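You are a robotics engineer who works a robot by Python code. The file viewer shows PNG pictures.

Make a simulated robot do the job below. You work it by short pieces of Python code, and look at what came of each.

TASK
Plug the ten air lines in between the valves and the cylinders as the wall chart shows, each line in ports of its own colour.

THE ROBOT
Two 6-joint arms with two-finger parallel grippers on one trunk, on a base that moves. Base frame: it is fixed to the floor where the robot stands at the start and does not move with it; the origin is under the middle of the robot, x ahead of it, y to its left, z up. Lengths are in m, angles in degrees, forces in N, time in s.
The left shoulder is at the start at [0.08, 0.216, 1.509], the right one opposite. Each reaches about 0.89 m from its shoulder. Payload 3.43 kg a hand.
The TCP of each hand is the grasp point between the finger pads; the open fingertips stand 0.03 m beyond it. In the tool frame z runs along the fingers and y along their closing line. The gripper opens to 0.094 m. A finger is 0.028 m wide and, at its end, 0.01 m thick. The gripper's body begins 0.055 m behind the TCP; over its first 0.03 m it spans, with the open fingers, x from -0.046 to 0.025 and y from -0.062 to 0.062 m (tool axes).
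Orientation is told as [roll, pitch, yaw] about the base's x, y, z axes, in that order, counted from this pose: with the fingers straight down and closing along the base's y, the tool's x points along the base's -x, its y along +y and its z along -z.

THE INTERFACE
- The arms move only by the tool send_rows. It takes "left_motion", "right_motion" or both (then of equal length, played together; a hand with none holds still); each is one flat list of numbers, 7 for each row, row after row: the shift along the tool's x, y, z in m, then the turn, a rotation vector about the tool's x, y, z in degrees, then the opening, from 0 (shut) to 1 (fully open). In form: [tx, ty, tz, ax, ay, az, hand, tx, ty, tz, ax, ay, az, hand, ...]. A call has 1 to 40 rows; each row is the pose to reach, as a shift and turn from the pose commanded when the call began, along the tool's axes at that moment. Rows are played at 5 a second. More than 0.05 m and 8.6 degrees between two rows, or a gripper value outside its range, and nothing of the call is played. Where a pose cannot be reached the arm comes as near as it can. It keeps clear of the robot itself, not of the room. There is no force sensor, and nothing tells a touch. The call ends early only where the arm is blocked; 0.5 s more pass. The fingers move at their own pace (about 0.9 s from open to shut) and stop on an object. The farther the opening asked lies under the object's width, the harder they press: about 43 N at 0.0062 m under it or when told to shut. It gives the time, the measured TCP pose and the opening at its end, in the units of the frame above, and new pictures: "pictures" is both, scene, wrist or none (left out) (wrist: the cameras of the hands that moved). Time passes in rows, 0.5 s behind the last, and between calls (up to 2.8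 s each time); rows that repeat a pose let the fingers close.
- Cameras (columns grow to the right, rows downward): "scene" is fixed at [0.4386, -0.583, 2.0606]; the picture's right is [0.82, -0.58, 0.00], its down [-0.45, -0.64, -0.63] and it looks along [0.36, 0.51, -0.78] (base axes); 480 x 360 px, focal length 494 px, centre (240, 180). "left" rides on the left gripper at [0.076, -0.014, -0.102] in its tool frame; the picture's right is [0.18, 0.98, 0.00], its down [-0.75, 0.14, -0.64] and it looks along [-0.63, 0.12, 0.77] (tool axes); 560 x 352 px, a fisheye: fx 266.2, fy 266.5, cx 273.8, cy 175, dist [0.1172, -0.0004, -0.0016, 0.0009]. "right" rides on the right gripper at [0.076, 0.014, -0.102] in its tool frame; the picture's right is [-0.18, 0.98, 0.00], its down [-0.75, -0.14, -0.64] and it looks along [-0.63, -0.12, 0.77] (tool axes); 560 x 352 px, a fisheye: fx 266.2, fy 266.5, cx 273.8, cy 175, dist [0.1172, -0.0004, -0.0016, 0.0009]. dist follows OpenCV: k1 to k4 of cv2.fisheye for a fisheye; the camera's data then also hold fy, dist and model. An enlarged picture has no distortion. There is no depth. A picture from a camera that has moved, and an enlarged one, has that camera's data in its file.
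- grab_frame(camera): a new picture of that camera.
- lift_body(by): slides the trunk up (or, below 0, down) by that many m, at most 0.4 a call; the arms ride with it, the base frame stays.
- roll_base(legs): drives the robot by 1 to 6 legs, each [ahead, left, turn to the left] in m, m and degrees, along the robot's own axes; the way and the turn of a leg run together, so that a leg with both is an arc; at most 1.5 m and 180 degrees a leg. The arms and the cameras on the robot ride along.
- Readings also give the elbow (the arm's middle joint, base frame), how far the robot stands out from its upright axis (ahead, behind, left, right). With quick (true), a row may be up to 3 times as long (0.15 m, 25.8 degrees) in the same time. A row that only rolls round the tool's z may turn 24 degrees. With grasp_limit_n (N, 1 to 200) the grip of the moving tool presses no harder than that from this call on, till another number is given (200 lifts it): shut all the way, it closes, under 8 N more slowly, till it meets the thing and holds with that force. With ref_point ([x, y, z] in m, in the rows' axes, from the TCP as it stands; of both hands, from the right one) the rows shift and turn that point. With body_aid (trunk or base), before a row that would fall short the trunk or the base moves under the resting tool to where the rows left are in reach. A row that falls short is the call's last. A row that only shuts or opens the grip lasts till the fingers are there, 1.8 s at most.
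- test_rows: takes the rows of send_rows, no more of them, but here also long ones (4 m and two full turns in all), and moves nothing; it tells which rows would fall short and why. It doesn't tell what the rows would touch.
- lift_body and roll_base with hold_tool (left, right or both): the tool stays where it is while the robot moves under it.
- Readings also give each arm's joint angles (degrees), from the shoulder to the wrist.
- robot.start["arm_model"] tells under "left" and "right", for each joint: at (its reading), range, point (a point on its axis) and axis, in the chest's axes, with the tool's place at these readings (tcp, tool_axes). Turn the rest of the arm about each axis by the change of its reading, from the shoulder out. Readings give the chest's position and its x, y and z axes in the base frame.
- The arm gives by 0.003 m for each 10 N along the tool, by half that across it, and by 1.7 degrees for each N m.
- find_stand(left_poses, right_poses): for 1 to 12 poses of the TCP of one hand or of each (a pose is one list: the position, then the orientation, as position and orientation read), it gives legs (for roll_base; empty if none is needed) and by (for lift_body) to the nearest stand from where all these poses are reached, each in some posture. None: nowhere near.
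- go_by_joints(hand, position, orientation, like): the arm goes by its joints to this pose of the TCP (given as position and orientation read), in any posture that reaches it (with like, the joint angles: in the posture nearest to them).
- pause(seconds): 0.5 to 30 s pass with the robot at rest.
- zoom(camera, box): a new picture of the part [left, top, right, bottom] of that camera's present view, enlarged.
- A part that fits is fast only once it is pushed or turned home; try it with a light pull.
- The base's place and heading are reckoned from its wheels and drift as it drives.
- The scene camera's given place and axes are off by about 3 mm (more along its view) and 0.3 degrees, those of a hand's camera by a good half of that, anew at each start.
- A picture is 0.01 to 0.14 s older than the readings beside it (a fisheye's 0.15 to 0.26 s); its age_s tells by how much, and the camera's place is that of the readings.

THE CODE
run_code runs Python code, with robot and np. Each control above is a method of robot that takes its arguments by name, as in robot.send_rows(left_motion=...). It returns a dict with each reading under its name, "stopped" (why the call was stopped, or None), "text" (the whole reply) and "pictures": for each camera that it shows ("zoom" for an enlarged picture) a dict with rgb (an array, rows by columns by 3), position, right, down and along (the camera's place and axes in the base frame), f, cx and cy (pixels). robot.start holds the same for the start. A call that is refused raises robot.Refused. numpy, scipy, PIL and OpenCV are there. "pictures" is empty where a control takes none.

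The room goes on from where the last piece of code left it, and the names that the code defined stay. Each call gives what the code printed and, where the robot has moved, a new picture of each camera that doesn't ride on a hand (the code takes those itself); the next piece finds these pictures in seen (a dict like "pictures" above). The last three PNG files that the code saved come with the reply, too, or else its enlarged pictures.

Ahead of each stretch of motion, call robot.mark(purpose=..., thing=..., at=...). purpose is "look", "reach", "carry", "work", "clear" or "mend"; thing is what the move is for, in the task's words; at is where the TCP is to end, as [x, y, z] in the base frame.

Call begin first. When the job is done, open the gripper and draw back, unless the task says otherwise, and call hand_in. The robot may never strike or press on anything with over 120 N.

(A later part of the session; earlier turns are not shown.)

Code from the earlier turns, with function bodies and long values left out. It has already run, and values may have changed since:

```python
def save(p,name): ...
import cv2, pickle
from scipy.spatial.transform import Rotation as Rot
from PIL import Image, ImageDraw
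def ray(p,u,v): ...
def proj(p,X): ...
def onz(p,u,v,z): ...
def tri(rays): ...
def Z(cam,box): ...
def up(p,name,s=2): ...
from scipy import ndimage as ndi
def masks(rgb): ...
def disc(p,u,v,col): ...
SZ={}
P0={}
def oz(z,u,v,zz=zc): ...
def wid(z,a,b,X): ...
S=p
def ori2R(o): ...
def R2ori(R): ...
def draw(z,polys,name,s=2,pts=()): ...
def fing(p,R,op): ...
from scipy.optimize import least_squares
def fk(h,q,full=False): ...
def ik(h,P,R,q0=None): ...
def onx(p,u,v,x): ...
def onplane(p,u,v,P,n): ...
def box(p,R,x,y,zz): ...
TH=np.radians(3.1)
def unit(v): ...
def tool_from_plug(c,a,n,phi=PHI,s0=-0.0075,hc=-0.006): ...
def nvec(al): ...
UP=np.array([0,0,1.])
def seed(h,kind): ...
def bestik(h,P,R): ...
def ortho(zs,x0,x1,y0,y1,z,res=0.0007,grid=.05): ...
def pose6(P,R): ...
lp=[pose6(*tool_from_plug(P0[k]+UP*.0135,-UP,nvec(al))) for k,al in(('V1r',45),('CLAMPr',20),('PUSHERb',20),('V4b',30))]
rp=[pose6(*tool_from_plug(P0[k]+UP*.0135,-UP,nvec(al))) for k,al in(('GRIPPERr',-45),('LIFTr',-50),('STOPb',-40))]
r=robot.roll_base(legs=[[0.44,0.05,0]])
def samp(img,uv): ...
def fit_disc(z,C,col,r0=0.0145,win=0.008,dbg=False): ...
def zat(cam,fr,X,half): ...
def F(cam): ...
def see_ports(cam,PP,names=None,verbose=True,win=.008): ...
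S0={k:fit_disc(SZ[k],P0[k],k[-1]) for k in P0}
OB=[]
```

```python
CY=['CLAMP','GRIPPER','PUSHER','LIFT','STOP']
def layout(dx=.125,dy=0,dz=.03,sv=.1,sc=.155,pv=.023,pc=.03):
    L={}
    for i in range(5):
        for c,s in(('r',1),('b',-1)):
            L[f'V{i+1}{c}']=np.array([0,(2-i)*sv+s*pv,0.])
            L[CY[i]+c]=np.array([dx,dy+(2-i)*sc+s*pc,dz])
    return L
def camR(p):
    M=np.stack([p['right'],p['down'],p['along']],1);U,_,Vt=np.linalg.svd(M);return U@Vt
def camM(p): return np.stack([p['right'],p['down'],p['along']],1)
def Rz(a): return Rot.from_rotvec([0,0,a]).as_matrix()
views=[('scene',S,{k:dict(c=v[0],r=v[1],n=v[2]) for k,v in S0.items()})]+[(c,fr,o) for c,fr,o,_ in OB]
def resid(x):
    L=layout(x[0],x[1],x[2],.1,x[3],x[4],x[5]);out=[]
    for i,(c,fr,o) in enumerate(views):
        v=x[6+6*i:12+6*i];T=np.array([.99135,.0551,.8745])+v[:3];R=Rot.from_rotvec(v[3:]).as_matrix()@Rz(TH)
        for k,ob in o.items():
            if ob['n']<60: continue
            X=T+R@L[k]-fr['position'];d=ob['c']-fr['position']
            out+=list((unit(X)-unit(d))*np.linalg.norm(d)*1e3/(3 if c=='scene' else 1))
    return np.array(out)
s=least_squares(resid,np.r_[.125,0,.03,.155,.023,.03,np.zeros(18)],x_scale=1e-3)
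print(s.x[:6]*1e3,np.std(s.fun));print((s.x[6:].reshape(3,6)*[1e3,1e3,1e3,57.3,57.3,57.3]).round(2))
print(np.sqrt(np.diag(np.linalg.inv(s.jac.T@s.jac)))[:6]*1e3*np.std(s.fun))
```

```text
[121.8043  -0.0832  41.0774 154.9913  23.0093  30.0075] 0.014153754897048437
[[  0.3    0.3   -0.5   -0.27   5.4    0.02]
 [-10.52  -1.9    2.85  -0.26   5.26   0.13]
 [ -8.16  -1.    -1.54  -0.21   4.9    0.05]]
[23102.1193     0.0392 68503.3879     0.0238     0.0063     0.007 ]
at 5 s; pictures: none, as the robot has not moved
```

```python
LAY=layout()
CAL=dict(T=np.array([.982,.0525,.8745,TH]),left=np.zeros(6),right=np.zeros(6))
def ports(T=None):
    T=CAL['T'] if T is None else T
    return {k:T[:3]+Rz(T[3])@v for k,v in LAY.items()}
def rd(r,h): return np.array(r[h+'_position']),ori2R(r[h+'_orientation'])
VIEWS=[]
def add_view(h,fr,o,r):
    M=camM(fr);ob={}
    for k,v in o.items():
        if v['n']>=55 and v['res']<8e-5:
            ob[k]=(unit(M.T@(v['c']-fr['position'])),np.linalg.norm(v['c']-fr['position'])*0.015/v['r'],v['n'])
    V=dict(h=h,o=np.array(fr['position']),M=camR(fr),tcp=rd(r,h)[0],ob=ob);VIEWS.append(V);return V
def campose(V,m,nz):
    Rn=Rot.from_rotvec(nz[3:]).as_matrix()
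    o=V['o']+V['M']@m[:3];M=V['M']@Rot.from_rotvec(m[3:]).as_matrix()
    return V['tcp']+nz[:3]+Rn@(o-V['tcp']),Rn@M
def vres(V,m,nz,PP):
    o,M=campose(V,m,nz);out=[nz[:3]/6e-4,nz[3:]/np.radians(.1)]
    for k,(d,dist,n) in V['ob'].items():
        X=M.T@(PP[k]-o);L=np.linalg.norm(X)
        out.append((X/L-d)*L/(4e-5 if n>85 else 1e-4));out.append([(L-dist)/(L*.004)])
    return np.concatenate(out)
def calibrate(views=None):
    views=[V for V in (views or VIEWS) if V['ob']]
    def f(x):
        PP=ports(x[:4]);m={'left':x[4:10],'right':x[10:16]}
        out=[m[h][:3]/1.8e-3 for h in m]+[m[h][3:]/np.radians(.18) for h in m]
        return np.concatenate(out+[vres(V,m[V['h']],x[16+6*i:22+6*i],PP) for i,V in enumerate(views)])
    s=least_squares(f,np.r_[CAL['T'],CAL['left'],CAL['right'],np.zeros(6*len(views))],x_scale=1e-3,loss='soft_l1',f_scale=2)
    CAL.update(T=s.x[:4],left=s.x[4:10],right=s.x[10:16]);u=np.array([1e3]*3+[57.3]*3)
    print('T',s.x[:3],np.degrees(s.x[3]),'rms',np.std(s.fun).round(2),'\nL',(CAL['left']*u).round(2),'R',(CAL['right']*u).round(2))
    print((s.x[16:].reshape(-1,6)*u).round(2))
for c,fr,o,rr in OB: add_view(c,fr,o,rr)
calibrate()
from scipy.interpolate import PchipInterpolator, CubicSpline
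from scipy.spatial.transform import RotationSpline, Slerp
LAST=r
CMD={h:rd(r,h) for h in('left','right')};GR={'left':1.,'right':1.}
def to_rows(h,poses):
    P,R=CMD[h];out=[]
    for p_,r_,g in poses: out+=list(R.T@(p_-P))+list(np.degrees(Rot.from_matrix(R.T@r_).as_rotvec()))+[float(np.clip(g,0,1))]
    return [float(x) for x in out]
def curve(h,wps,ts=None,start=None):
    W=[start or (CMD[h][0],CMD[h][1],GR[h])]+list(wps)
    if ts is None:
        d=[max(np.linalg.norm(b[0]-a[0])/.05,np.degrees(Rot.from_matrix(a[1].T@b[1]).magnitude())/8.6,.05) for a,b in zip(W,W[1:])]
        ts=np.cumsum(d)/sum(d)
    t=np.r_[0,ts]
    fp=PchipInterpolator(t,np.array([w[0] for w in W]));rs=Rot.from_matrix(np.array([w[1] for w in W]));fr_=Slerp(t,rs)
    return lambda s:(fp(s),fr_(np.clip(s,0,t[-1])).as_matrix(),np.interp(s,t,[w[2] for w in W]))
def ease(n,a=.25):
    t=(np.arange(1,n+1))/n;v=1/(1-a)
    return np.clip(np.where(t<a,v*t*t/(2*a),np.where(t>1-a,1-v*(1-t)**2/(2*a),v*(t-a/2))),0,1)
def plan(cv,vmax=.04,wmax=7.8,nmin=2):
    for n in range(nmin,41):
        out={h:[c(s) for s in ease(n)] for h,c in cv.items()};ok=True
        for h,ps in out.items():
            q=[cv[h](0)]+ps
            if max(np.linalg.norm(b[0]-a[0]) for a,b in zip(q,q[1:]))>vmax or max(np.degrees(Rot.from_matrix(a[1].T@b[1]).magnitude()) for a,b in zip(q,q[1:]))>wmax: ok=False
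        if ok: return out
    raise Exception('too long')
def test(pl_):
    print(robot.test_rows(**{h+'_motion':to_rows(h,ps) for h,ps in pl_.items()})['text'])
def iktrace(pl_,dz=0):
    ch=np.array(LAST['chest position'])+[0,0,dz]
    for h,ps in pl_.items():
        q=LAST[h+'_joint angles'];ms=[]
        for p_,r_,g in ps:
            q,e,m=ik(h,p_-ch,r_,q);ms.append('X' if e>3e-3 else round(m))
        print(h,ms,q.round())
def go(pl_,verbose=True,**kw):
    global LAST
    r=robot.send_rows(**{h+'_motion':to_rows(h,ps) for h,ps in pl_.items()},**kw);LAST=r
    for h,ps in pl_.items():
        CMD[h]=(np.array(ps[-1][0]),np.array(ps[-1][1]));GR[h]=ps[-1][2]
    if r['stopped']: print('STOPPED',r['text'])
    if verbose: status()
    return r
def status():
    for h in('left','right'):
        P,R=rd(LAST,h)
        print(h,P,'err mm',((P-CMD[h][0])*1e3).round(1),'deg',np.degrees(Rot.from_matrix(R@CMD[h][1].T).as_rotvec()).round(2),'open',LAST[h+'_opening'],LAST[h+'_joint angles'])
    print('chest',LAST['chest position'],'t',LAST['clock'])
def s2o(X):  # scene-camera frame -> present odometry frame
    X=np.array(X,float);c0=(P0['V3r']+P0['V3b'])/2
    return CAL['T'][:3]+Rz(CAL['T'][3]-TH)@(X-c0)
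# rough plug centres (scene frame) and stem directions
PL={('r4','left'):((.8835,.2625),92.5),('r4','right'):((.9125,-.2775),-87.5),('b4','left'):((.9155,.374),91.5),('b4','right'):((.931,-.167),-88)}
def plug0(k):
    xy,a=PL[k];return s2o(np.r_[xy,.842]),np.array([np.cos(np.radians(a)),np.sin(np.radians(a)),0])
OPEN=0.024/0.094
cv={}
for h in('left','right'):
    c,a=plug0(('r4',h));P,R=tool_from_plug(c+UP*.045,a,UP);print(h,P)
    cv[h]=curve(h,[(P+UP*.07,R,OPEN)])
pl_=plan(cv);iktrace(pl_);test(pl_)
```

```text
T [0.9816 0.0535 0.8748] 3.1922189489980104 rms 0.74 
L [ 0.43 -1.06  2.23 -0.05 -0.04  0.  ] R [-0.57  1.22 -2.05  0.16 -0.03 -0.08]
[[ 0.04  0.06 -0.24 -0.01 -0.02 -0.01]
 [-0.04 -0.06  0.24 -0.01  0.06  0.02]]
left [0.8743 0.24   0.9107]
right [ 0.9024 -0.2585  0.9107]
left ['X', 'X', 'X', 'X', 'X', 'X', 'X', 'X', 'X', 'X', 'X', 'X', 1, 2, 3, 4, 4, 4] [ -26.    9.    0.   80.  -46. -111.  -69.]
right [8, 7, 6, 5, 4, 3, 3, 3, 4, 5, 7, 9, 11, 14, 16, 18, 19, 20] [-10.   5.   0.  85. -50. -95. -85.]
left hand would fall short: row 3, 4, 5, 6, 7, 8, 9, 10, 11, 12, 13, 14, 15 (row 3: joint 5 at its end (1 is at the shoulder); short by 0.009 m and 4.0 degrees; another posture of the arm reaches the last pose; with body_aid the robot looks for a place from which the rows are in reach)
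at 5 s; pictures: scene
```

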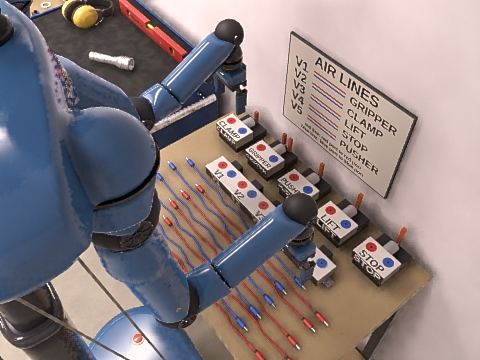

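```python
CH=np.array(LAST['chest position'])
def jcurve(h,wps,ts=None,start=None):
    W=[start or (CMD[h][0],CMD[h][1],GR[h])]+list(wps);q=np.array(LAST[h+'_joint angles'],float);Q=[];E=[]
    for i,w in enumerate(W):
        if i:
            sl=Slerp([0,1],Rot.from_matrix([W[i-1][1],w[1]]))
            for s in(.33,.66): q=ik(h,W[i-1][0]*(1-s)+w[0]*s-CH,sl(s).as_matrix(),q)[0]
        q,e,m=ik(h,w[0]-CH,w[1],q);Q.append(q)
        if e>3e-3 and i: print('IK miss',h,i,round(e,3),q.round())
        p_,r_=fk(h,q);U,_,Vt=np.linalg.svd(r_);r_=U@Vt
        E.append(np.r_[w[0]-CH-p_,Rot.from_matrix(w[1]@r_.T).as_rotvec()])
    if ts is None:
        d=[max(np.linalg.norm(b[0]-a[0])/.05,np.degrees(Rot.from_matrix(a[1].T@b[1]).magnitude())/8.6,.05) for a,b in zip(W,W[1:])]
        ts=np.cumsum(d)/sum(d)
    t=np.r_[0,ts];fq=PchipInterpolator(t,np.array(Q));fe=PchipInterpolator(t,np.array(E))
    def f(s):
        p_,r_=fk(h,fq(s));U,_,Vt=np.linalg.svd(r_);e=fe(s)
        return p_+CH+e[:3],Rot.from_rotvec(e[3:]).as_matrix()@U@Vt,np.interp(s,t,[w[2] for w in W])
    return f
cv={}
for h in('left','right'):
    c,a=plug0(('r4',h));P,R=tool_from_plug(c+UP*.04,a,UP)
    cv[h]=jcurve(h,[(P+UP*.07,R,OPEN)])
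pl_=plan(cv);iktrace(pl_);test(pl_)
for h in pl_: print(np.array([p_[0] for p_ in pl_[h]])[::3])
```

```text
left [0, 0, 0, 1, 1, 1, 2, 2, 2, 3, 3, 3, 4, 4, 4, 4, 5, 5, 5] [ -26.    9.    0.   79.  -46. -110.  -69.]
right [8, 9, 9, 10, 10, 11, 12, 13, 14, 15, 16, 16, 17, 18, 19, 20, 20, 20, 20] [-10.   5.   0.  84. -50. -95. -84.]
every row is in reach
[[1.0266 0.3147 1.1068]
 [1.0117 0.2987 1.0833]
 [0.9804 0.2745 1.0453]
 [0.946  0.2571 1.0145]
 [0.912  0.2464 0.9921]
 [0.8837 0.2412 0.9789]
 [0.8743 0.24   0.9757]]
[[ 0.8812 -0.1628  0.9989]
 [ 0.8828 -0.1754  0.9892]
 [ 0.8854 -0.1987  0.9759]
 [ 0.8887 -0.2212  0.969 ]
 [ 0.8935 -0.2408  0.9685]
 [ 0.8997 -0.2547  0.9731]
 [ 0.9024 -0.2585  0.9757]]
at 5 s; pictures: scene
```

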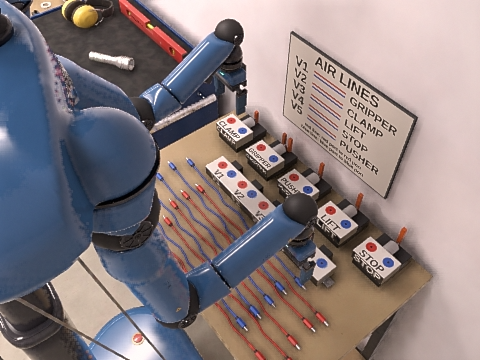

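```python
robot.mark(purpose='reach',thing='red air line (both plugs)',at=[0.874,0.240,0.866])
r=go(pl_)
def look(hs=('left','right'),names=None,verbose=False,save=True):
    out={}
    for h in hs:
        fr,o=see_ports(h,ports(),names,verbose=verbose,win=.006);V=add_view(h,fr,o,LAST);out[h]=(fr,V);print(h,'ports seen',list(V['ob']))
        if save: up(fr,h+'.png')
    return out
LK=look()
```

```text
left [0.8744 0.2398 0.9745] err mm [ 0.1 -0.2 -1.2] deg [ 0.2  -0.06  0.12] open 0.0239 [-26.5, 8.7, 0.0, 78.9, -45.7, -110.3, -68.5]
right [ 0.9026 -0.2582  0.9754] err mm [ 0.2  0.3 -0.3] deg [-0.2  -0.01 -0.2 ] open 0.0239 [-9.7, 4.8, 0.0, 83.9, -49.9, -94.8, -84.3]
chest [0.4365, 0.0498, 1.5081] t 9.5
left ports seen ['V1r', 'CLAMPr', 'CLAMPb', 'GRIPPERr', 'GRIPPERb']
right ports seen ['STOPr', 'STOPb']
at 10 s; pictures: scene, left.png, right.png
```

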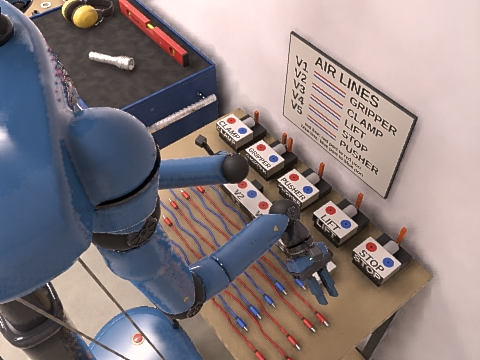

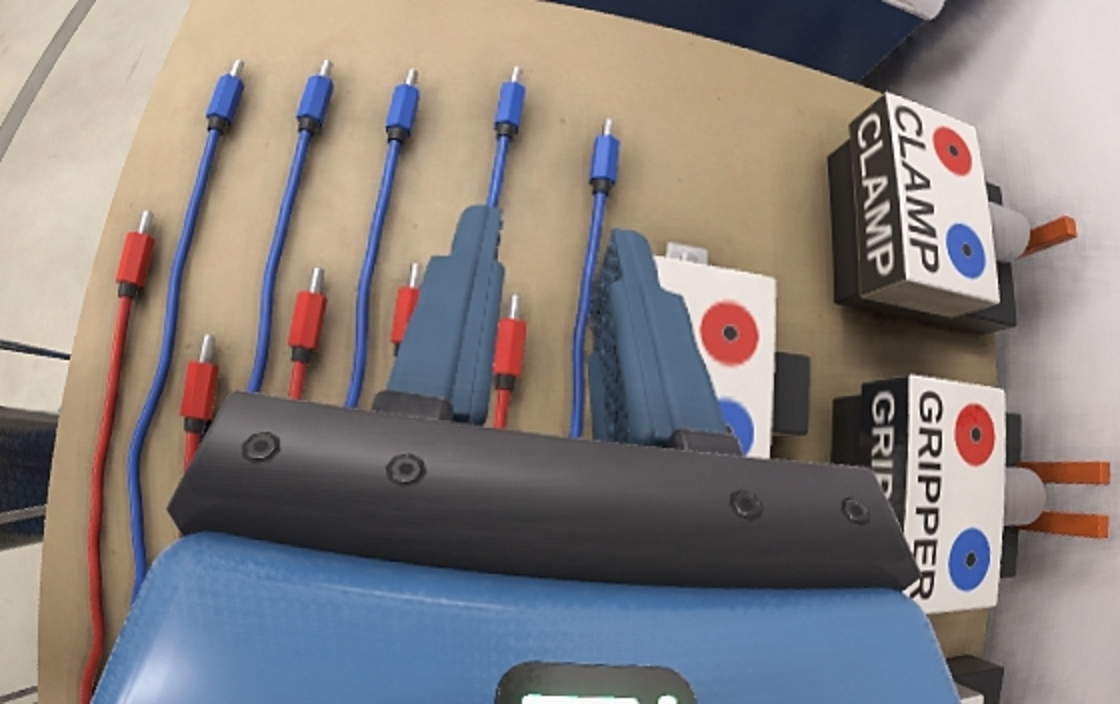

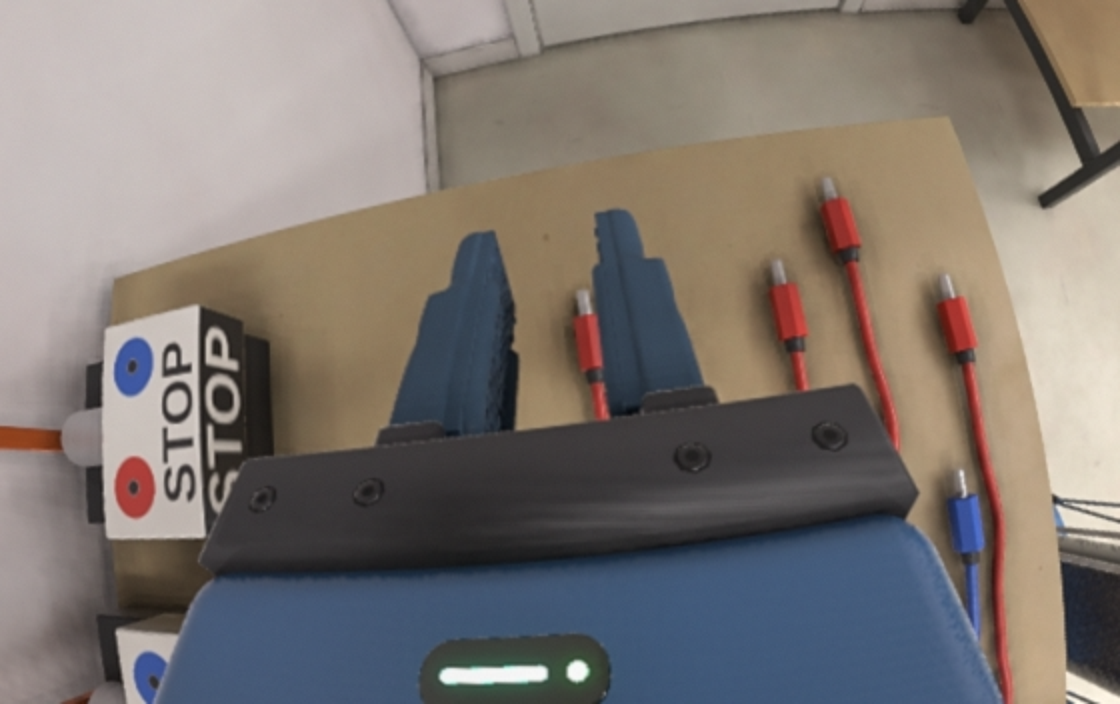

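```python
calibrate()
def solve_view(V):
    PP=ports();m=CAL[V['h']]
    V['nz']=least_squares(lambda x:vres(V,m,x,PP),np.zeros(6),x_scale=1e-3,loss='soft_l1',f_scale=2).x if V['ob'] else np.zeros(6)
    return V['nz']
def corr(z,V):
    o,M=campose(V,CAL[V['h']],solve_view(V));z=dict(z);z.update(position=o,right=M[:,0],down=M[:,1],along=M[:,2]);return z
DIM=dict(R=.008,L=.027,Ls=.0135,rs=.003)
def hexpts(c,a,n,R=None,L=None,roll=0):
    R=R or DIM['R'];L=L or DIM['L'];a=unit(a);n=unit(n-a*(n@a));b=np.cross(a,n)
    an=np.radians(30+60*np.arange(6))+roll
    ring=R*(np.cos(an)[:,None]*n+np.sin(an)[:,None]*b)
    return np.r_[c+a*L/2+ring,c-a*L/2+ring]
def chroma(I,col): return (I[...,0]-np.maximum(I[...,1],I[...,2]))/(I.sum(-1)+30) if col=='r' else (I[...,2]-I[...,0])/(I.sum(-1)+30)
def chr_lin(I,col): return (I[...,0]-1.25*I[...,1]) if col=='r' else (I[...,2]-.55*I[...,0]-.55*I[...,1])
from scipy.spatial import ConvexHull
def plug_edges(z,H,col,w):
    q=proj(z,H);hv=ConvexHull(q).vertices;cen=q.mean(0);E=[]
    for i,j in zip(hv,np.roll(hv,-1)):
        d=q[j]-q[i];Ln=np.linalg.norm(d)
        if Ln<6: continue
        nn=np.array([d[1],-d[0]])/Ln
        if nn@(q[i]-cen)<0: nn=-nn
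        for s in np.linspace(.15,.85,max(2,int(Ln/5))):
            p0=q[i]+d*s;t=np.arange(-w-4,w+4.01,.5);I=samp(z['rgb'],p0+t[:,None]*nn)
            if np.isnan(I).any(): continue
            ch=chr_lin(I,col);cn=chroma(I,col);g=-np.gradient(ndi.gaussian_filter1d(ch,2))
            thr=.2 if col=='r' else .17
            cand=[k for k in range(8,len(t)-8) if g[k]>=g[k-1] and g[k]>=g[k+1] and cn[k-7]>thr and cn[k+7]<thr*.7]
            if not cand: continue
            k=max(cand,key=lambda k:g[k]);a_,b_=k-7,k+7
            f=np.clip((ch[a_:b_+1]-ch[b_])/(ch[a_]-ch[b_]),0,1)
            E.append((i,j,p0+nn*(t[a_]+np.trapezoid(f,t[a_:b_+1])),nn))
    return E
def edge_res(z,H,E):
    q=proj(z,H);out=[]
    for i,j,e,nn in E:
        d=unit(q[j]-q[i]);m=np.array([d[1],-d[0]]);m*=np.sign(m@nn);out.append((e-q[i])@m)
    return np.array(out)
def fit_model(zs,col,model,x0,sig,ws=(16,8,4,3)):
    x=np.array(x0,float);x0=x.copy();sig=np.array(sig,float)
    for w in ws:
        Es=[plug_edges(z,model(x),col,w) for z in zs]
        s=least_squares(lambda x:np.concatenate([edge_res(z,model(x),E)/.7 for z,E in zip(zs,Es)]+[(x-x0)/sig]),x,x_scale=sig,loss='cauchy',f_scale=max(1,w/4));x=s.x
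    return x,Es,np.median(abs(s.fun))*.7
def avec(yaw,pit=0): return np.array([np.cos(yaw)*np.cos(pit),np.sin(yaw)*np.cos(pit),np.sin(pit)])
def show_plug(z,c,a,n,roll=0,E=None,s=2):
    H=hexpts(c,a,n,roll=roll);a=unit(a);n_=unit(n-a*(n@a));b=np.cross(a,n_)
    polys=[H[[0,1,2,3,4,5,0]],H[[6,7,8,9,10,11,6]]]+[H[[i,i+6]] for i in range(6)]
    an=np.linspace(0,2*np.pi,20);ring=DIM['rs']*(np.cos(an)[:,None]*n_+np.sin(an)[:,None]*b)
    polys+=[c+a*(DIM['L']/2+DIM['Ls'])+ring,c+a*DIM['L']/2+ring]
    im=draw(z,polys,None,s);d=ImageDraw.Draw(im)
    for e in (E or []): d.point(tuple(e[2]*s),fill=(255,255,0))
    return im
def side(ims,name):
    W=sum(i.width for i in ims);im=Image.new('RGB',(W,max(i.height for i in ims)));x=0
    for i in ims: im.paste(i,(x,0));x+=i.width
    im.save(name)
ims=[];ZP={}
for h in('left','right'):
    fr,V=LK[h];c,a=plug0(('r4',h));z=corr(zat(h,fr,c,46),V);ZP[h]=[z]
    mod=lambda x:hexpts(x[:3],avec(x[3]),UP,x[4],x[5],x[6])
    x,Es,e=fit_model([z],'r',mod,np.r_[c[:2],CAL['T'][2]-.04+.007,np.arctan2(a[1],a[0]),.008,.027,0],[.005,.005,1e-6,.1,.002,.003,.1])
    print(h,c,x[:3],np.degrees(x[3]),x[4:6]*1e3,np.degrees(x[6]),e,len(Es[0]))
    ims.append(show_plug(z,x[:3],avec(x[3]),UP,E=Es[0]).crop((260,160,860,960)))
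side(ims,'a.png')
```

```text
T [0.9814 0.0532 0.8751] 3.041214474896773 rms 0.71 
L [-0.04 -0.63  1.9  -0.11 -0.11  0.04] R [-0.52  0.88 -3.08  0.16 -0.14 -0.  ]
[[ 0.09  0.19 -0.6   0.    0.03 -0.09]
 [ 0.09 -0.04 -0.05  0.02  0.05 -0.  ]
 [-0.17 -0.27  0.24 -0.07 -0.04  0.04]
 [-0.01  0.11  0.37 -0.01 -0.04  0.02]]
left [0.8738 0.2607 0.8426] [0.8731 0.2607 0.8421] 93.22133683851304 [ 8.1068 27.    ] -0.003088739277086371 0.07657094110045057 31
right [ 0.9022 -0.2793  0.8426] [ 0.9013 -0.2804  0.8421] -87.70899611059359 [ 5.6789 25.4556] -4.118361716508526 0.46836106029231267 82
at 10 s; pictures: a.png
```

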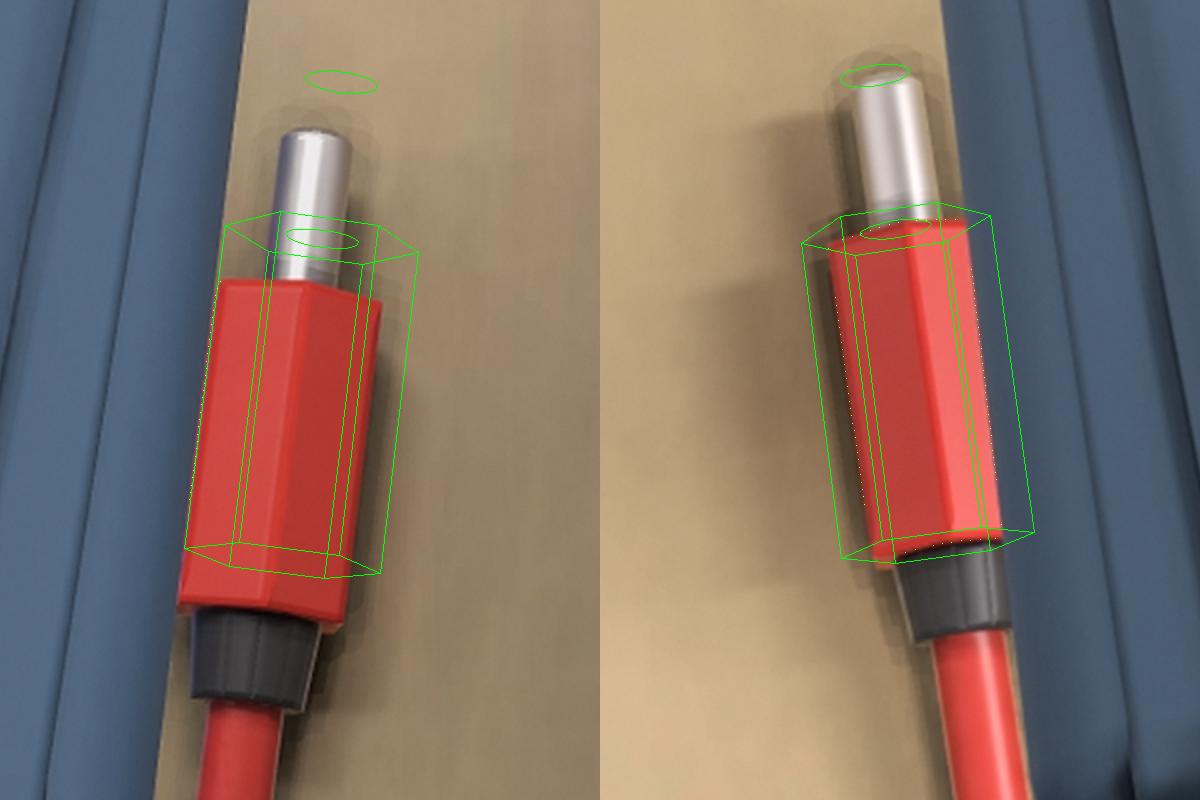

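```python
def blob_init(z,c,col):
    I=z['rgb'].astype(float);m=chroma(I,col)>(.2 if col=='r' else .17)
    k=int(.0075*z['f']/((c-z['position'])@z['along']))|1
    m=cv2.morphologyEx(m.astype(np.uint8),cv2.MORPH_OPEN,cv2.getStructuringElement(cv2.MORPH_ELLIPSE,(k+2,k+2)))
    lab,n=ndi.label(m);u,v=proj(z,c)
    cs=ndi.center_of_mass(m,lab,range(1,n+1));y,x=min(cs,key=lambda q:np.hypot(q[1]-u,q[0]-v))
    return onz(z,x+.5,y+.5,c[2])
DIM.update(R=.0072)
ims=[]
for h in('left','right'):
    fr,V=LK[h];c,a=plug0(('r4',h));z=ZP[h][0];c=blob_init(z,c,'r')
    mod=lambda x:hexpts(x[:3],avec(x[3]),UP,x[4],x[5],x[6])
    x,Es,e=fit_model([z],'r',mod,np.r_[c[:2],CAL['T'][2]-.04+.007,np.arctan2(a[1],a[0]),.0072,.027,np.pi/6],[.005,.005,1e-6,.1,.002,.003,.2],ws=(8,5,3))
    print(h,c,x[:3],np.degrees(x[3]),x[4:6]*1e3,np.degrees(x[6]),e,len(Es[0]))
    ims.append(show_plug(z,x[:3],avec(x[3]),UP,x[6],E=Es[0]).crop((260,160,860,960)))
side(ims,'a.png')
```

```text
left [0.8721 0.2562 0.8426] [0.872  0.2562 0.8421] 93.2411905173994 [ 7.7179 25.0555] 27.94791493119511 0.11441038772908653 94
right [ 0.9013 -0.2804  0.8426] [ 0.9006 -0.2802  0.8421] -86.86928657869407 [ 6.6783 25.2642] 22.901342811626794 0.0483730251765956 56
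at 10 s; pictures: a.png
```

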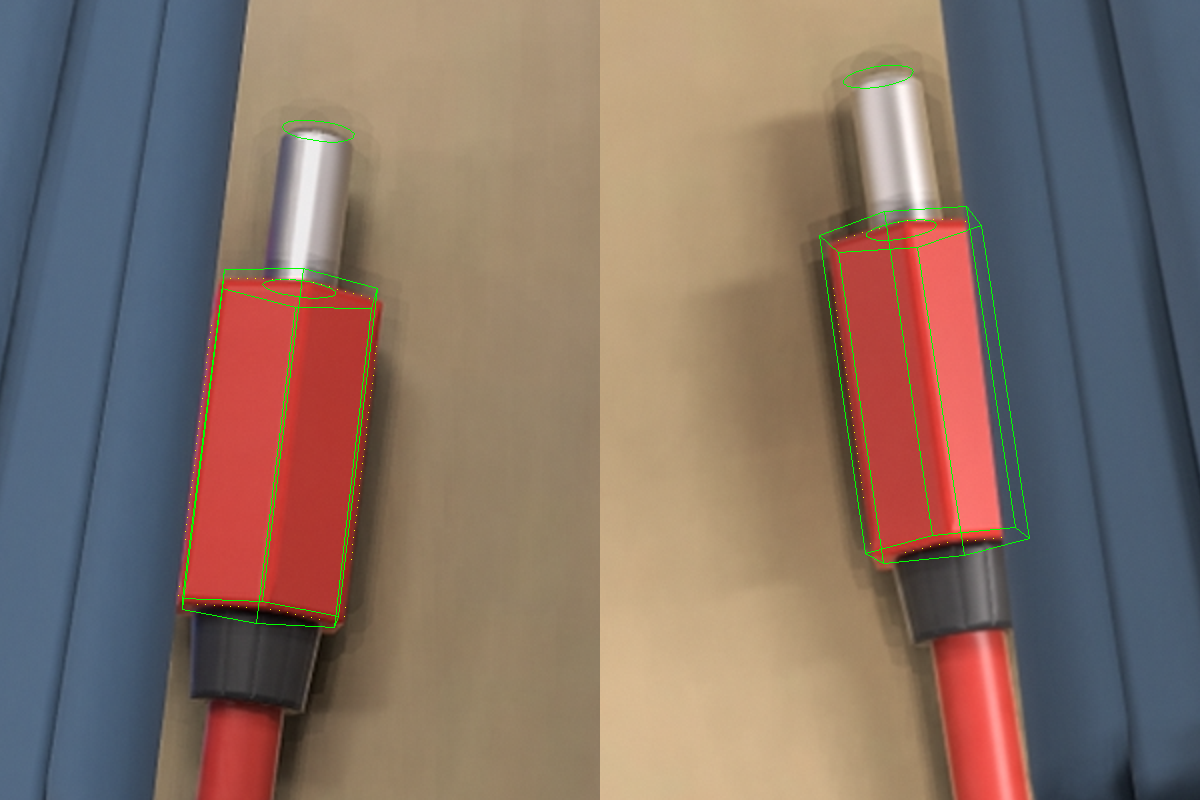

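```python
def plug_edges(z,H,col,w):
    q=proj(z,H);hv=ConvexHull(q).vertices;cen=q.mean(0);E=[]
    for i,j in zip(hv,np.roll(hv,-1)):
        d=q[j]-q[i];Ln=np.linalg.norm(d)
        if Ln<6: continue
        nn=np.array([d[1],-d[0]])/Ln
        if nn@(q[i]-cen)<0: nn=-nn
        for s in np.linspace(.15,.85,max(2,int(Ln/5))):
            p0=q[i]+d*s;t=np.arange(-w-4,w+4.01,.5);I=samp(z['rgb'],p0+t[:,None]*nn)
            if np.isnan(I).any(): continue
            ch=chr_lin(I,col);cn=chroma(I,col);g=-np.gradient(ndi.gaussian_filter1d(ch,2))
            thr=.2 if col=='r' else .17
            cand=[k for k in range(8,len(t)-8) if g[k]>=g[k-1] and g[k]>=g[k+1] and cn[k-7]>thr and cn[k+7]<thr*.7 and I[k+7,0]>I[k+7,2]*.88]
            if not cand: continue
            k=max(cand,key=lambda k:g[k]);a_,b_=k-7,k+7
            f=np.clip((ch[a_:b_+1]-ch[b_])/(ch[a_]-ch[b_]),0,1)
            E.append((i,j,p0+nn*(t[a_]+np.trapezoid(f,t[a_:b_+1])),nn))
    return E
# keep this high view of the other plugs, too
PL.update({('r3','left'):((.834,.264),92.5),('b3','left'):((.8595,.391),92),('b2','left'):((.804,.377),92),('r2','left'):((.7855,.256),92.5),('b1','left'):((.754,.375),92),('r1','left'):((.739,.212),92.5),('b0','left'):((.702,.368),92),('r0','left'):((.683,.269),92.5),
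('r3','right'):((.875,-.270),-87.5),('b3','right'):((.880,-.146),-88),('b2','right'):((.833,-.161),-88),('r2','right'):((.814,-.282),-87.5),('b1','right'):((.783,-.163),-88),('r1','right'):((.778,-.324),-87.5),('b0','right'):((.736,-.170),-88),('r0','right'):((.724,-.267),-87.5)})
PL[('r4','left')]=((.882,.2585),93);PL[('b4','left')]=((.9155,.370),92)
ZV={k:[] for k in PL}
def collect(LK):
    for k in PL:
        if k[1] in LK:
            fr,V=LK[k[1]];z=zat(k[1],fr,plug0(k)[0],46)
            if z is not None: ZV[k].append((z,V))
collect(LK)
def lift(by):
    global LAST,CH
    LAST=robot.lift_body(by=by)
    for h in CMD: CMD[h]=(CMD[h][0]+UP*by,CMD[h][1])
    CH=CH+UP*by;status()
lift(-.07)
LK=look();collect(LK);calibrate()
```

```text
left [0.875  0.2415 0.9047] err mm [ 0.7  1.5 -1. ] deg [ 0.2  -0.06  0.12] open 0.0239 [-26.5, 8.8, 0.0, 78.8, -45.7, -110.2, -68.5]
right [ 0.9026 -0.2579  0.9057] err mm [0.2 0.6 0. ] deg [-0.2  -0.01 -0.2 ] open 0.0239 [-9.7, 4.8, 0.0, 84.0, -49.9, -94.8, -84.3]
chest [0.4369, 0.0504, 1.4402] t 10.9
left ports seen ['V1r', 'CLAMPr', 'V1b', 'CLAMPb', 'GRIPPERr', 'GRIPPERb']
right ports seen []
T [0.9816 0.0532 0.875 ] 3.0158278931838787 rms 0.74 
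L [-0.21 -0.47  1.9  -0.16 -0.13  0.07] R [-0.5   0.89 -2.93  0.16 -0.15  0.02]
[[ 0.15  0.3  -0.85 -0.    0.05 -0.08]
 [ 0.12 -0.01 -0.04  0.02  0.05 -0.01]
 [ 0.3   0.01  0.26 -0.03 -0.05  0.04]
 [ 0.02  0.09  0.37 -0.01 -0.04  0.01]
 [-0.65 -0.39  0.13 -0.08  0.02 -0.02]]
at 11 s; pictures: scene, left.png, right.png
```

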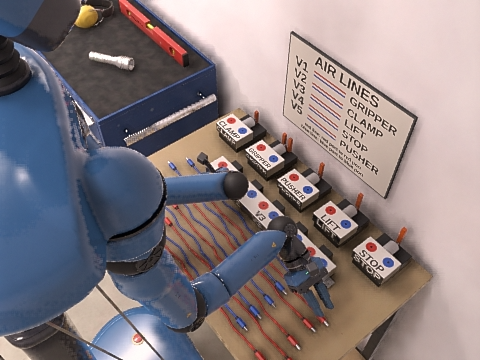

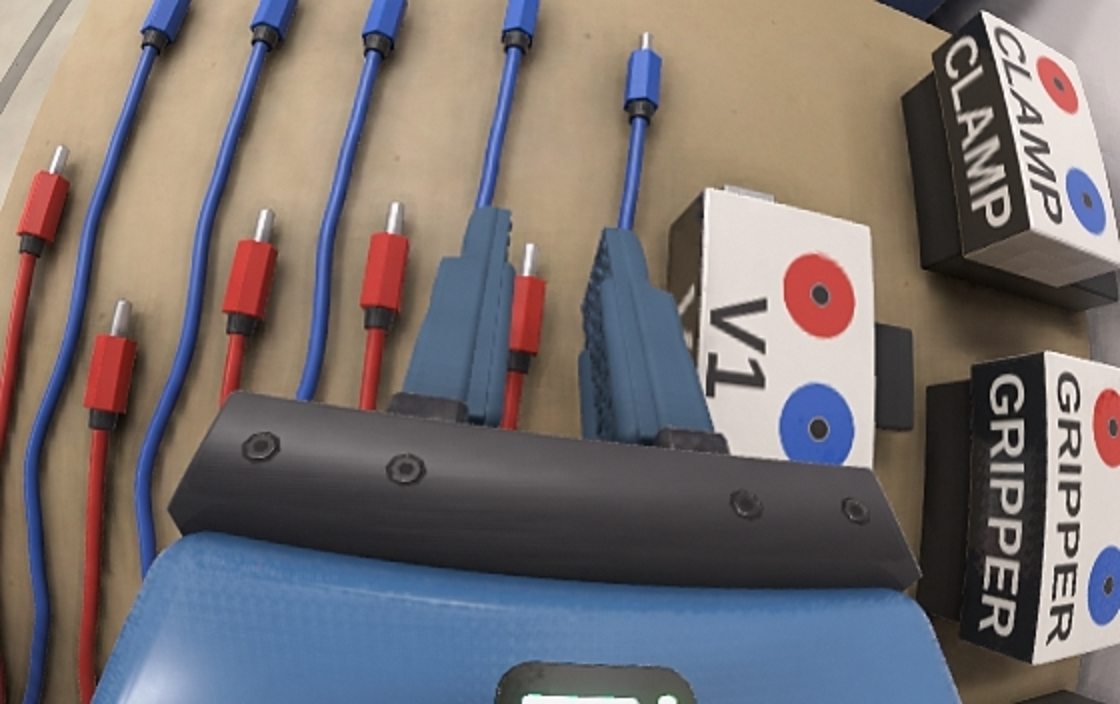

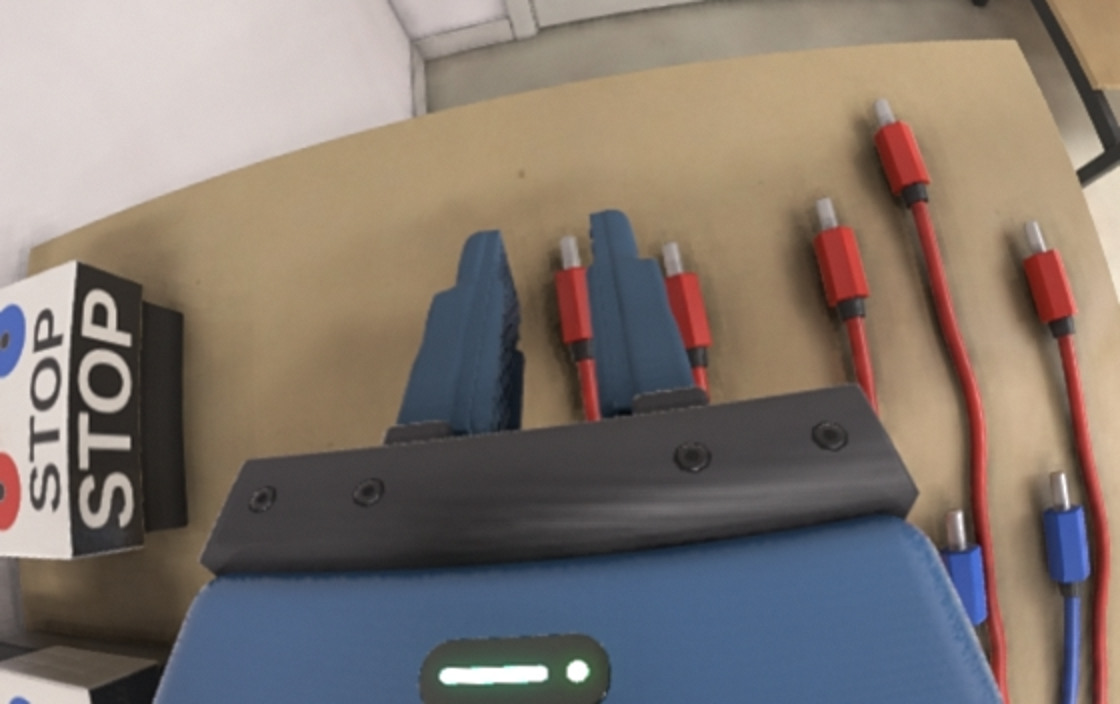

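```python
g=robot.grab_frame(camera='left');print(g['text'],g.keys())
old=LK
for k in ZV: ZV[k]=[e for e in ZV[k] if e[1] is not old[k[1]][1]]
VIEWS=[V for V in VIEWS if V is not old['left'][1] and V is not old['right'][1]]
LK=look(save=False);collect(LK)
print(solve_view(old['left'][1])*1e3,solve_view(LK['left'][1])*1e3)
DIM.update(R=.0076,L=.0255)
for k in PL:
    if k[0][0]=='b' and k!=('b4','left'): continue
    zs=[corr(z,V) for z,V in ZV[k]];c,a=plug0(k);c=blob_init(zs[-1],c,k[0][0])
    mod=lambda x:hexpts(x[:3],avec(x[3]),UP,x[4],x[5],x[6])
    x,Es,e=fit_model(zs,k[0][0],mod,np.r_[c[:2],.842,np.arctan2(a[1],a[0]),.0076,.0255,np.pi/6],[.005,.005,.003,.1,.002,.003,.1],ws=(8,5,3))
    print(k,x[:3],np.degrees(x[3]).round(1),x[4:6]*1e3,np.degrees(x[6]).round(),round(e,2),[len(E) for E in Es])
```

```text
taken dict_keys(['stopped', 'text', 'taken', 'pictures'])
left ports seen ['V1r', 'CLAMPr', 'V1b', 'CLAMPb', 'GRIPPERr', 'GRIPPERb']
right ports seen []
[-0.6511 -0.3945  0.1254 -1.4005  0.3931 -0.3295] [-0.671  -0.3635  0.1473 -1.4728  0.4552 -0.4965]
('r4', 'left') [0.873  0.255  0.8518] 97.0 [ 1.0588 26.1069] 37.0 0.19 [8, 7]
('r4', 'right') [ 0.9008 -0.2793  0.8479] -85.2 [ 3.5434 25.3981] 31.0 0.21 [8, 10]
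('b4', 'left') [0.9034 0.3679 0.8519] 91.6 [ 7.0862 25.9458] 14.0 0.05 [28, 32]
('r3', 'left') [0.8217 0.2616 0.8448] 94.4 [ 7.5055 24.6865] 30.0 0.11 [45, 102]
('r2', 'left') [0.7737 0.2505 0.8451] 93.1 [ 7.4459 24.6611] 30.0 0.06 [84, 65]
('r1', 'left') [0.7276 0.2068 0.8448] 94.0 [ 7.4584 26.1904] 31.0 0.14 [63, 80]
('r0', 'left') [0.6721 0.265  0.8454] 94.3 [ 7.3779 23.9112] 32.0 0.1 [46, 59]
('r3', 'right') [ 0.8629 -0.2736  0.8418] -85.8 [ 7.6145 24.7669] 34.0 0.13 [0, 45]
('r2', 'right') [ 0.7997 -0.2864  0.8388] -86.9 [ 7.6355 25.4256] 32.0 0.11 [72, 62]
('r1', 'right') [ 0.7638 -0.3296  0.8414] -85.9 [ 7.5602 23.5798] 29.0 0.16 [67, 71]
('r0', 'right') [ 0.7104 -0.2694  0.8433] -85.6 [ 7.4402 26.0455] 27.0 0.11 [57, 70]
at 11 s; pictures: 194_zoom.png, 195_zoom.png, 196_zoom.png
```

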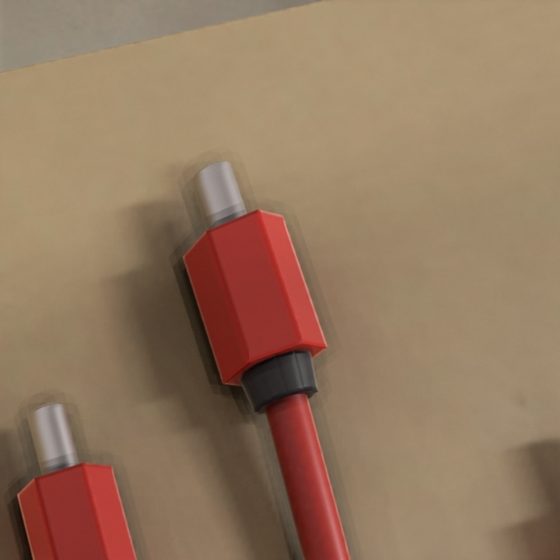

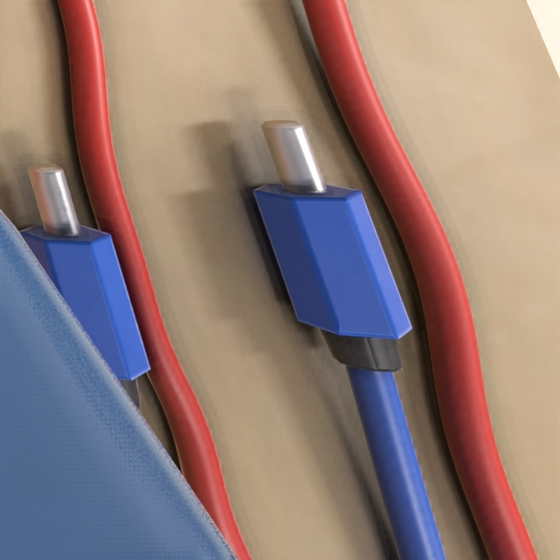

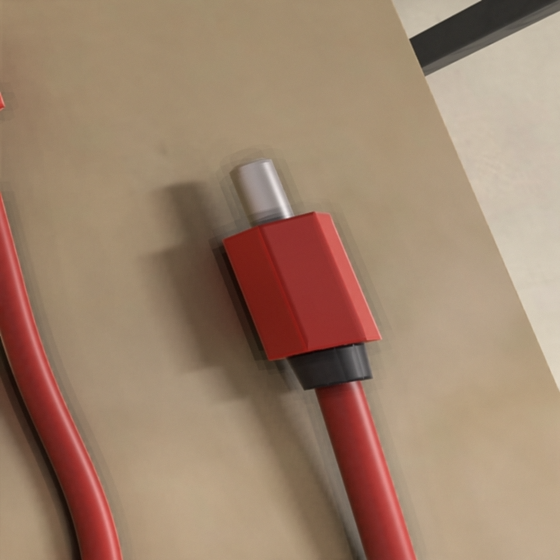

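```python
fr,V=LK['left'];za=corr(Z('left',[305,70,397,162]),V);up(za,'a.png')
ims=[]
for h in('left','right'):
    z,V=ZV[('r4',h)][-1];z=corr(z,V);c,a=plug0(('r4',h));ims.append(show_plug(z,c,a,UP,np.pi/6).crop((260,100,860,1000)))
side(ims,'b.png')
```

```text
at 11 s; pictures: a.png, b.png
```

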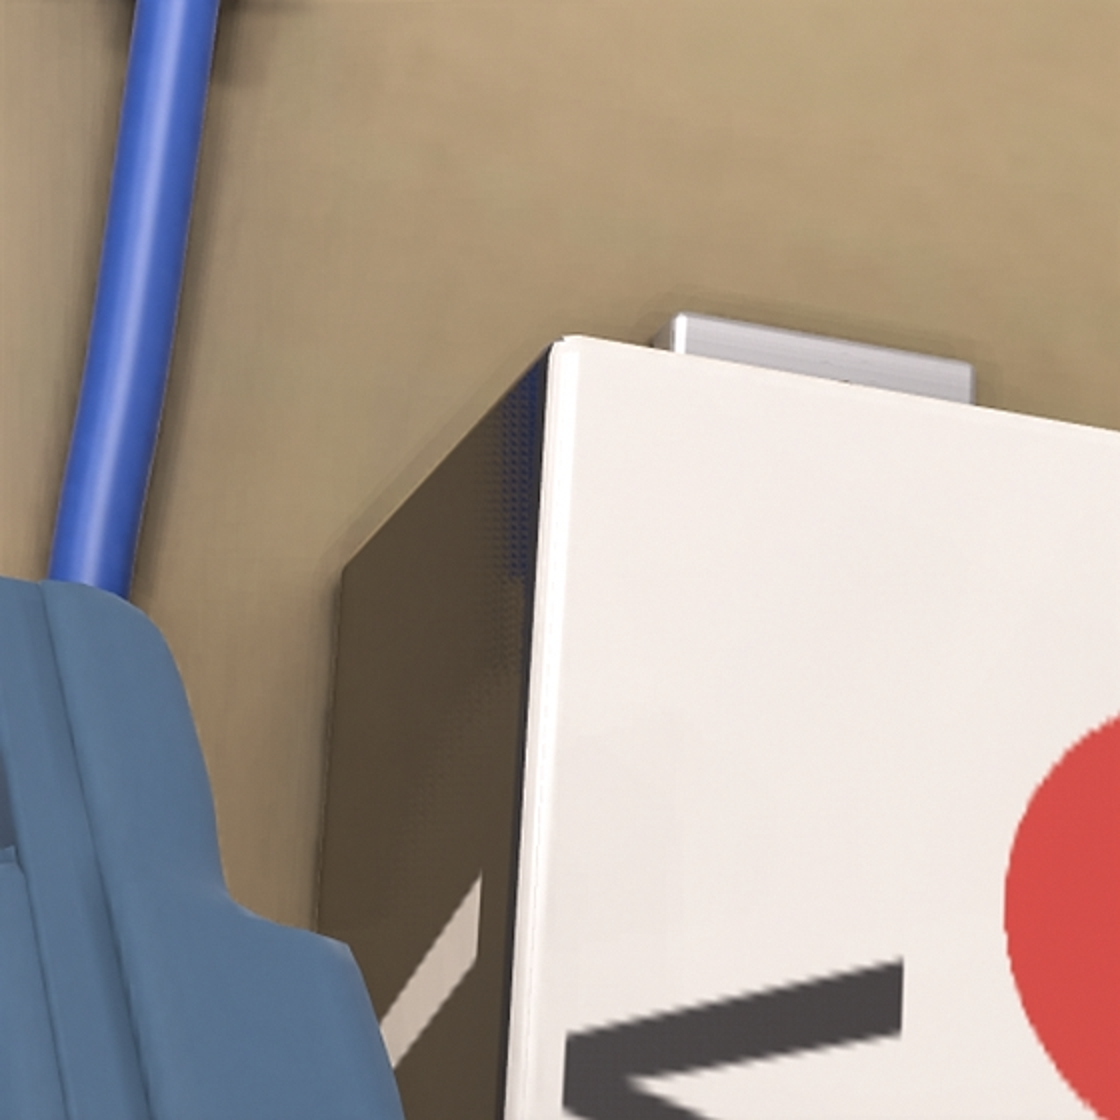

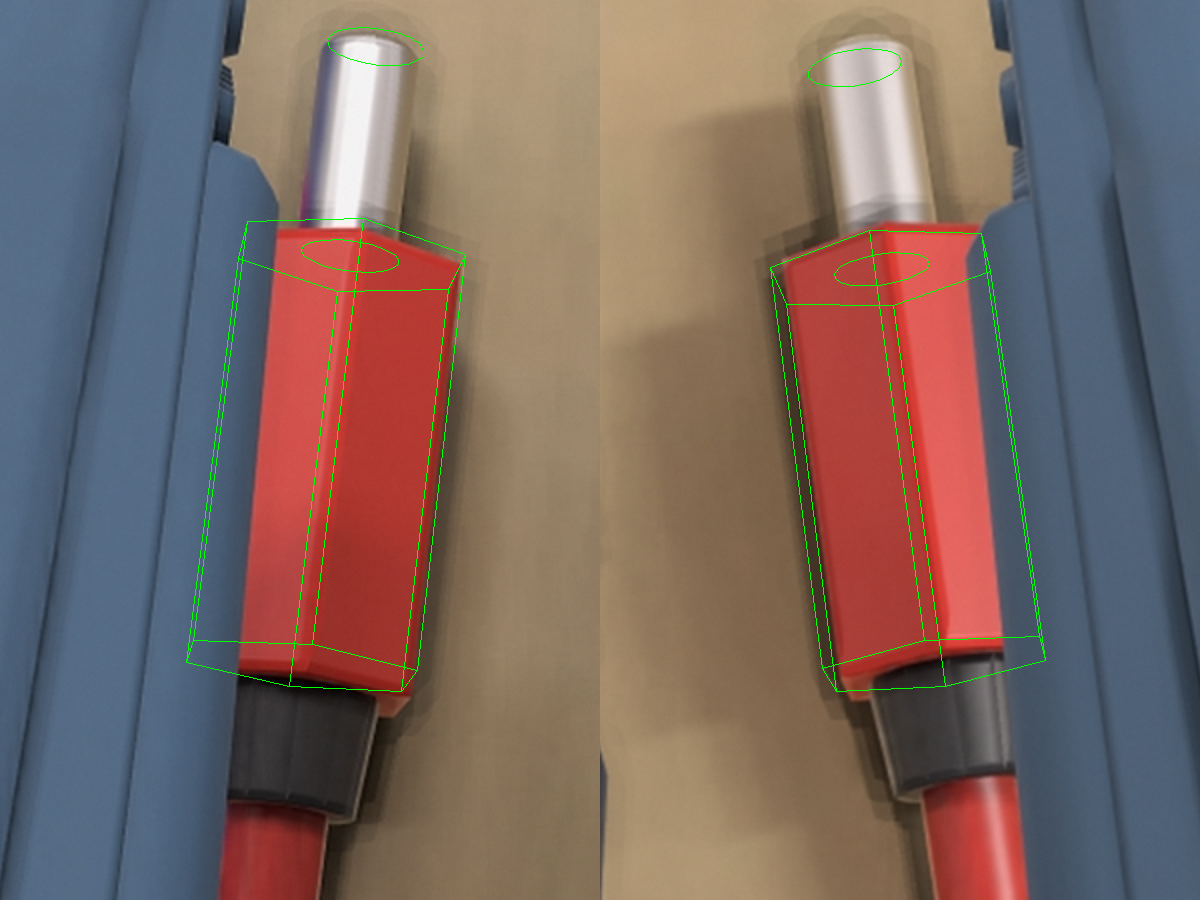

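```python
def toT(X): return Rz(-CAL['T'][3])@(np.array(X)-CAL['T'][:3])
zt=CAL['T'][2]
A=onz(za,553/2,343/2,zt-.001);print(toT(A),toT(onz(za,506/2,1110/2,zt-.001)),toT(onz(za,1110/2,430/2,zt-.0003)))
X,e=tri([(A,UP),ray(za,343/2,570/2)]);print(X,toT(X),e)
ex=Rz(CAL['T'][3])[:,0];ey=Rz(CAL['T'][3])[:,1]
print(toT(onplane(za,343/2,570/2,A,ex)),toT(onplane(za,343/2,570/2,A,ey)),toT(onplane(za,320/2,920/2,A,ex)))
```

```text
[-0.0445  0.2538 -0.001 ] [-0.0446  0.2062 -0.001 ] [-0.0088  0.2542 -0.0003]
[0.9239 0.3043 0.8396] [-0.0444  0.2537 -0.0353] [np.float64(8.007336317808353e-05), np.float64(8.007336317817889e-05)]
[-0.0445  0.2535 -0.035 ] [-0.0443  0.2538 -0.0355] [-0.0445  0.2273 -0.0345]
at 11 s; pictures: none, as the robot has not moved
```

```python
DIM.update(R=.0075,L=.0255);ZC=0.8455
def plug0(k):
    xy,a=PL[k];c=s2o(np.r_[np.array(xy)-[.0012,.0018],.842]);c[2]=ZC
    return c,avec(np.radians(a+.7))
def fit_lying(k,z,init=None,ws=(20,12,6,3)):
    c,a=init or plug0(k)
    mod=lambda x:hexpts(np.r_[x[:2],ZC],avec(x[2]),UP,None,None,x[3])
    x,Es,e=fit_model([z],k[0][0],mod,np.r_[c[:2],np.arctan2(a[1],a[0]),np.pi/6],[.005,.005,.05,.03],ws=ws)
    c2=np.r_[x[:2],ZC];print(k,c2,'moved',((c2-c)*1e3).round(1)[:2],'yaw',np.degrees(x[2]).round(1),'roll',np.degrees(x[3]).round(),'res',round(e,2),len(Es[0]))
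    u,v=proj(z,c2)*2
    return c2,avec(x[2]),show_plug(z,c2,avec(x[2]),UP,x[3],E=Es[0]).crop((u-250,v-480,u+250,v+380))
FP={};ims=[]
for h in('left','right'):
    z,V=ZV[('r4',h)][-1];c,a,im=fit_lying(('r4',h),corr(z,V));FP[h]=(c,a);ims.append(im)
side(ims,'a.png')
```

```text
('r4', 'left') [0.8722 0.2552 0.8455] moved [0.8 0.2] yaw 93.1 roll 30.0 res 0.04 62
('r4', 'right') [ 0.9012 -0.2787  0.8455] moved [0.2 2.4] yaw -87.0 roll 31.0 res 0.04 64
at 11 s; pictures: a.png
```

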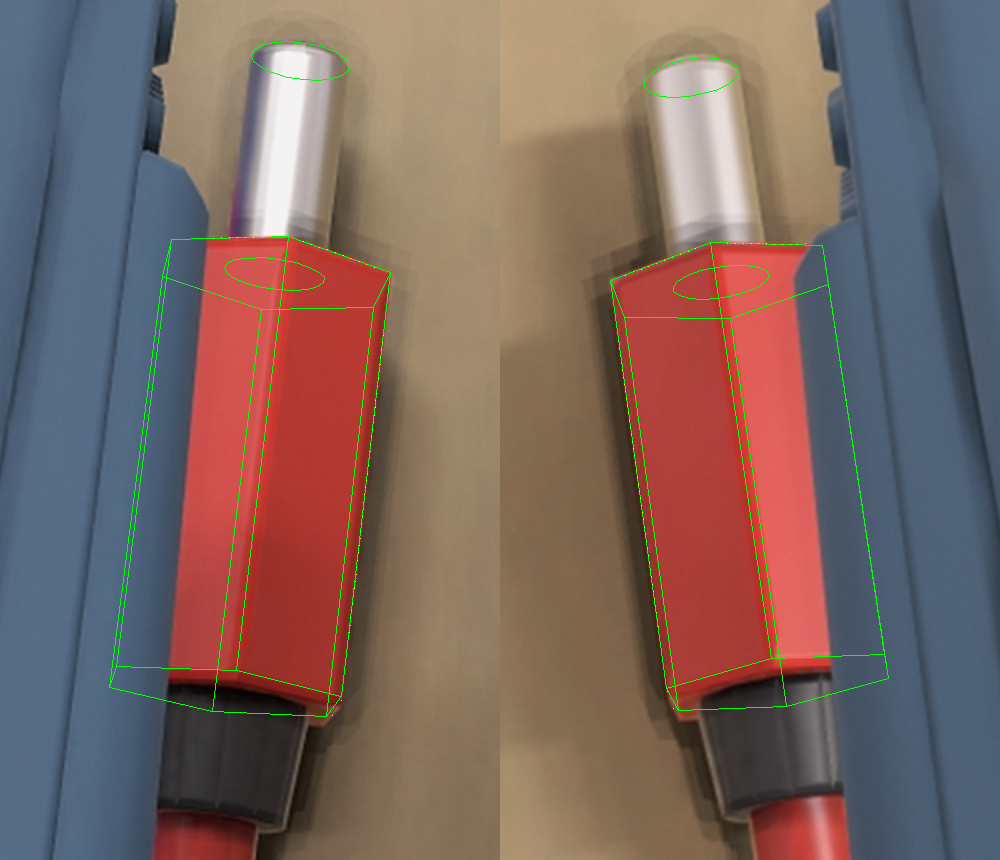

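```python
DIM.update(L=.026,Ls=.0137)
def actual(h,V):
    nz=solve_view(V);P,R=rd(LAST,h);return P+nz[:3],Rot.from_rotvec(nz[3:]).as_matrix()@R
def sync(LK):
    for h in LK: CMD[h]=actual(h,LK[h][1])
S0_,HC=-0.0085,-0.0047
def grasp_pose(c,a): return tool_from_plug(c,a,UP,s0=S0_,hc=HC)
def grasp_plan(FP,op=0.020,off={}):
    out={}
    for h,(c,a) in FP.items():
        P,R=grasp_pose(c+np.array(off.get(h,(0,0,0))),a);P0_,R0_=CMD[h];H=P0_[2]-P[2];sl=Slerp([0,1],Rot.from_matrix([R0_,R]));ps=[]
        for fz,fl in((.85,.4),(.6,.85),(.35,1),(.15,1),(.04,1),(0,1)):
            p_=P0_+(P-P0_)*fl;p_[2]=P[2]+H*fz;ps.append((p_,sl(fl).as_matrix(),op/.094))
        out[h]=ps+[(P,R,0.)]
    return out
sync(LK);pl_=grasp_plan(FP);print({h:pl_[h][-1][0] for h in pl_});test(pl_)
robot.mark(purpose='reach',thing='red air line (both plugs)',at=[float(x) for x in pl_['left'][-1][0]])
r=go(pl_)
```

```text
{'left': array([0.8734, 0.2335, 0.8702]), 'right': array([ 0.9001, -0.257 ,  0.8702])}
every row is in reach
left [0.8725 0.2323 0.8744] err mm [-0.9 -1.2  4.2] deg [0.58 0.35 0.32] open 0.0132 [-27.5, 11.0, 0.0, 69.9, -43.8, -107.2, -62.7]
right [ 0.8996 -0.2572  0.8705] err mm [-0.5 -0.2  0.3] deg [-0.01  0.26  0.2 ] open 0.0133 [-9.8, 5.5, 0.0, 76.7, -49.5, -90.3, -80.1]
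chest [0.4345, 0.0485, 1.4392] t 13.7
at 14 s; pictures: scene
```

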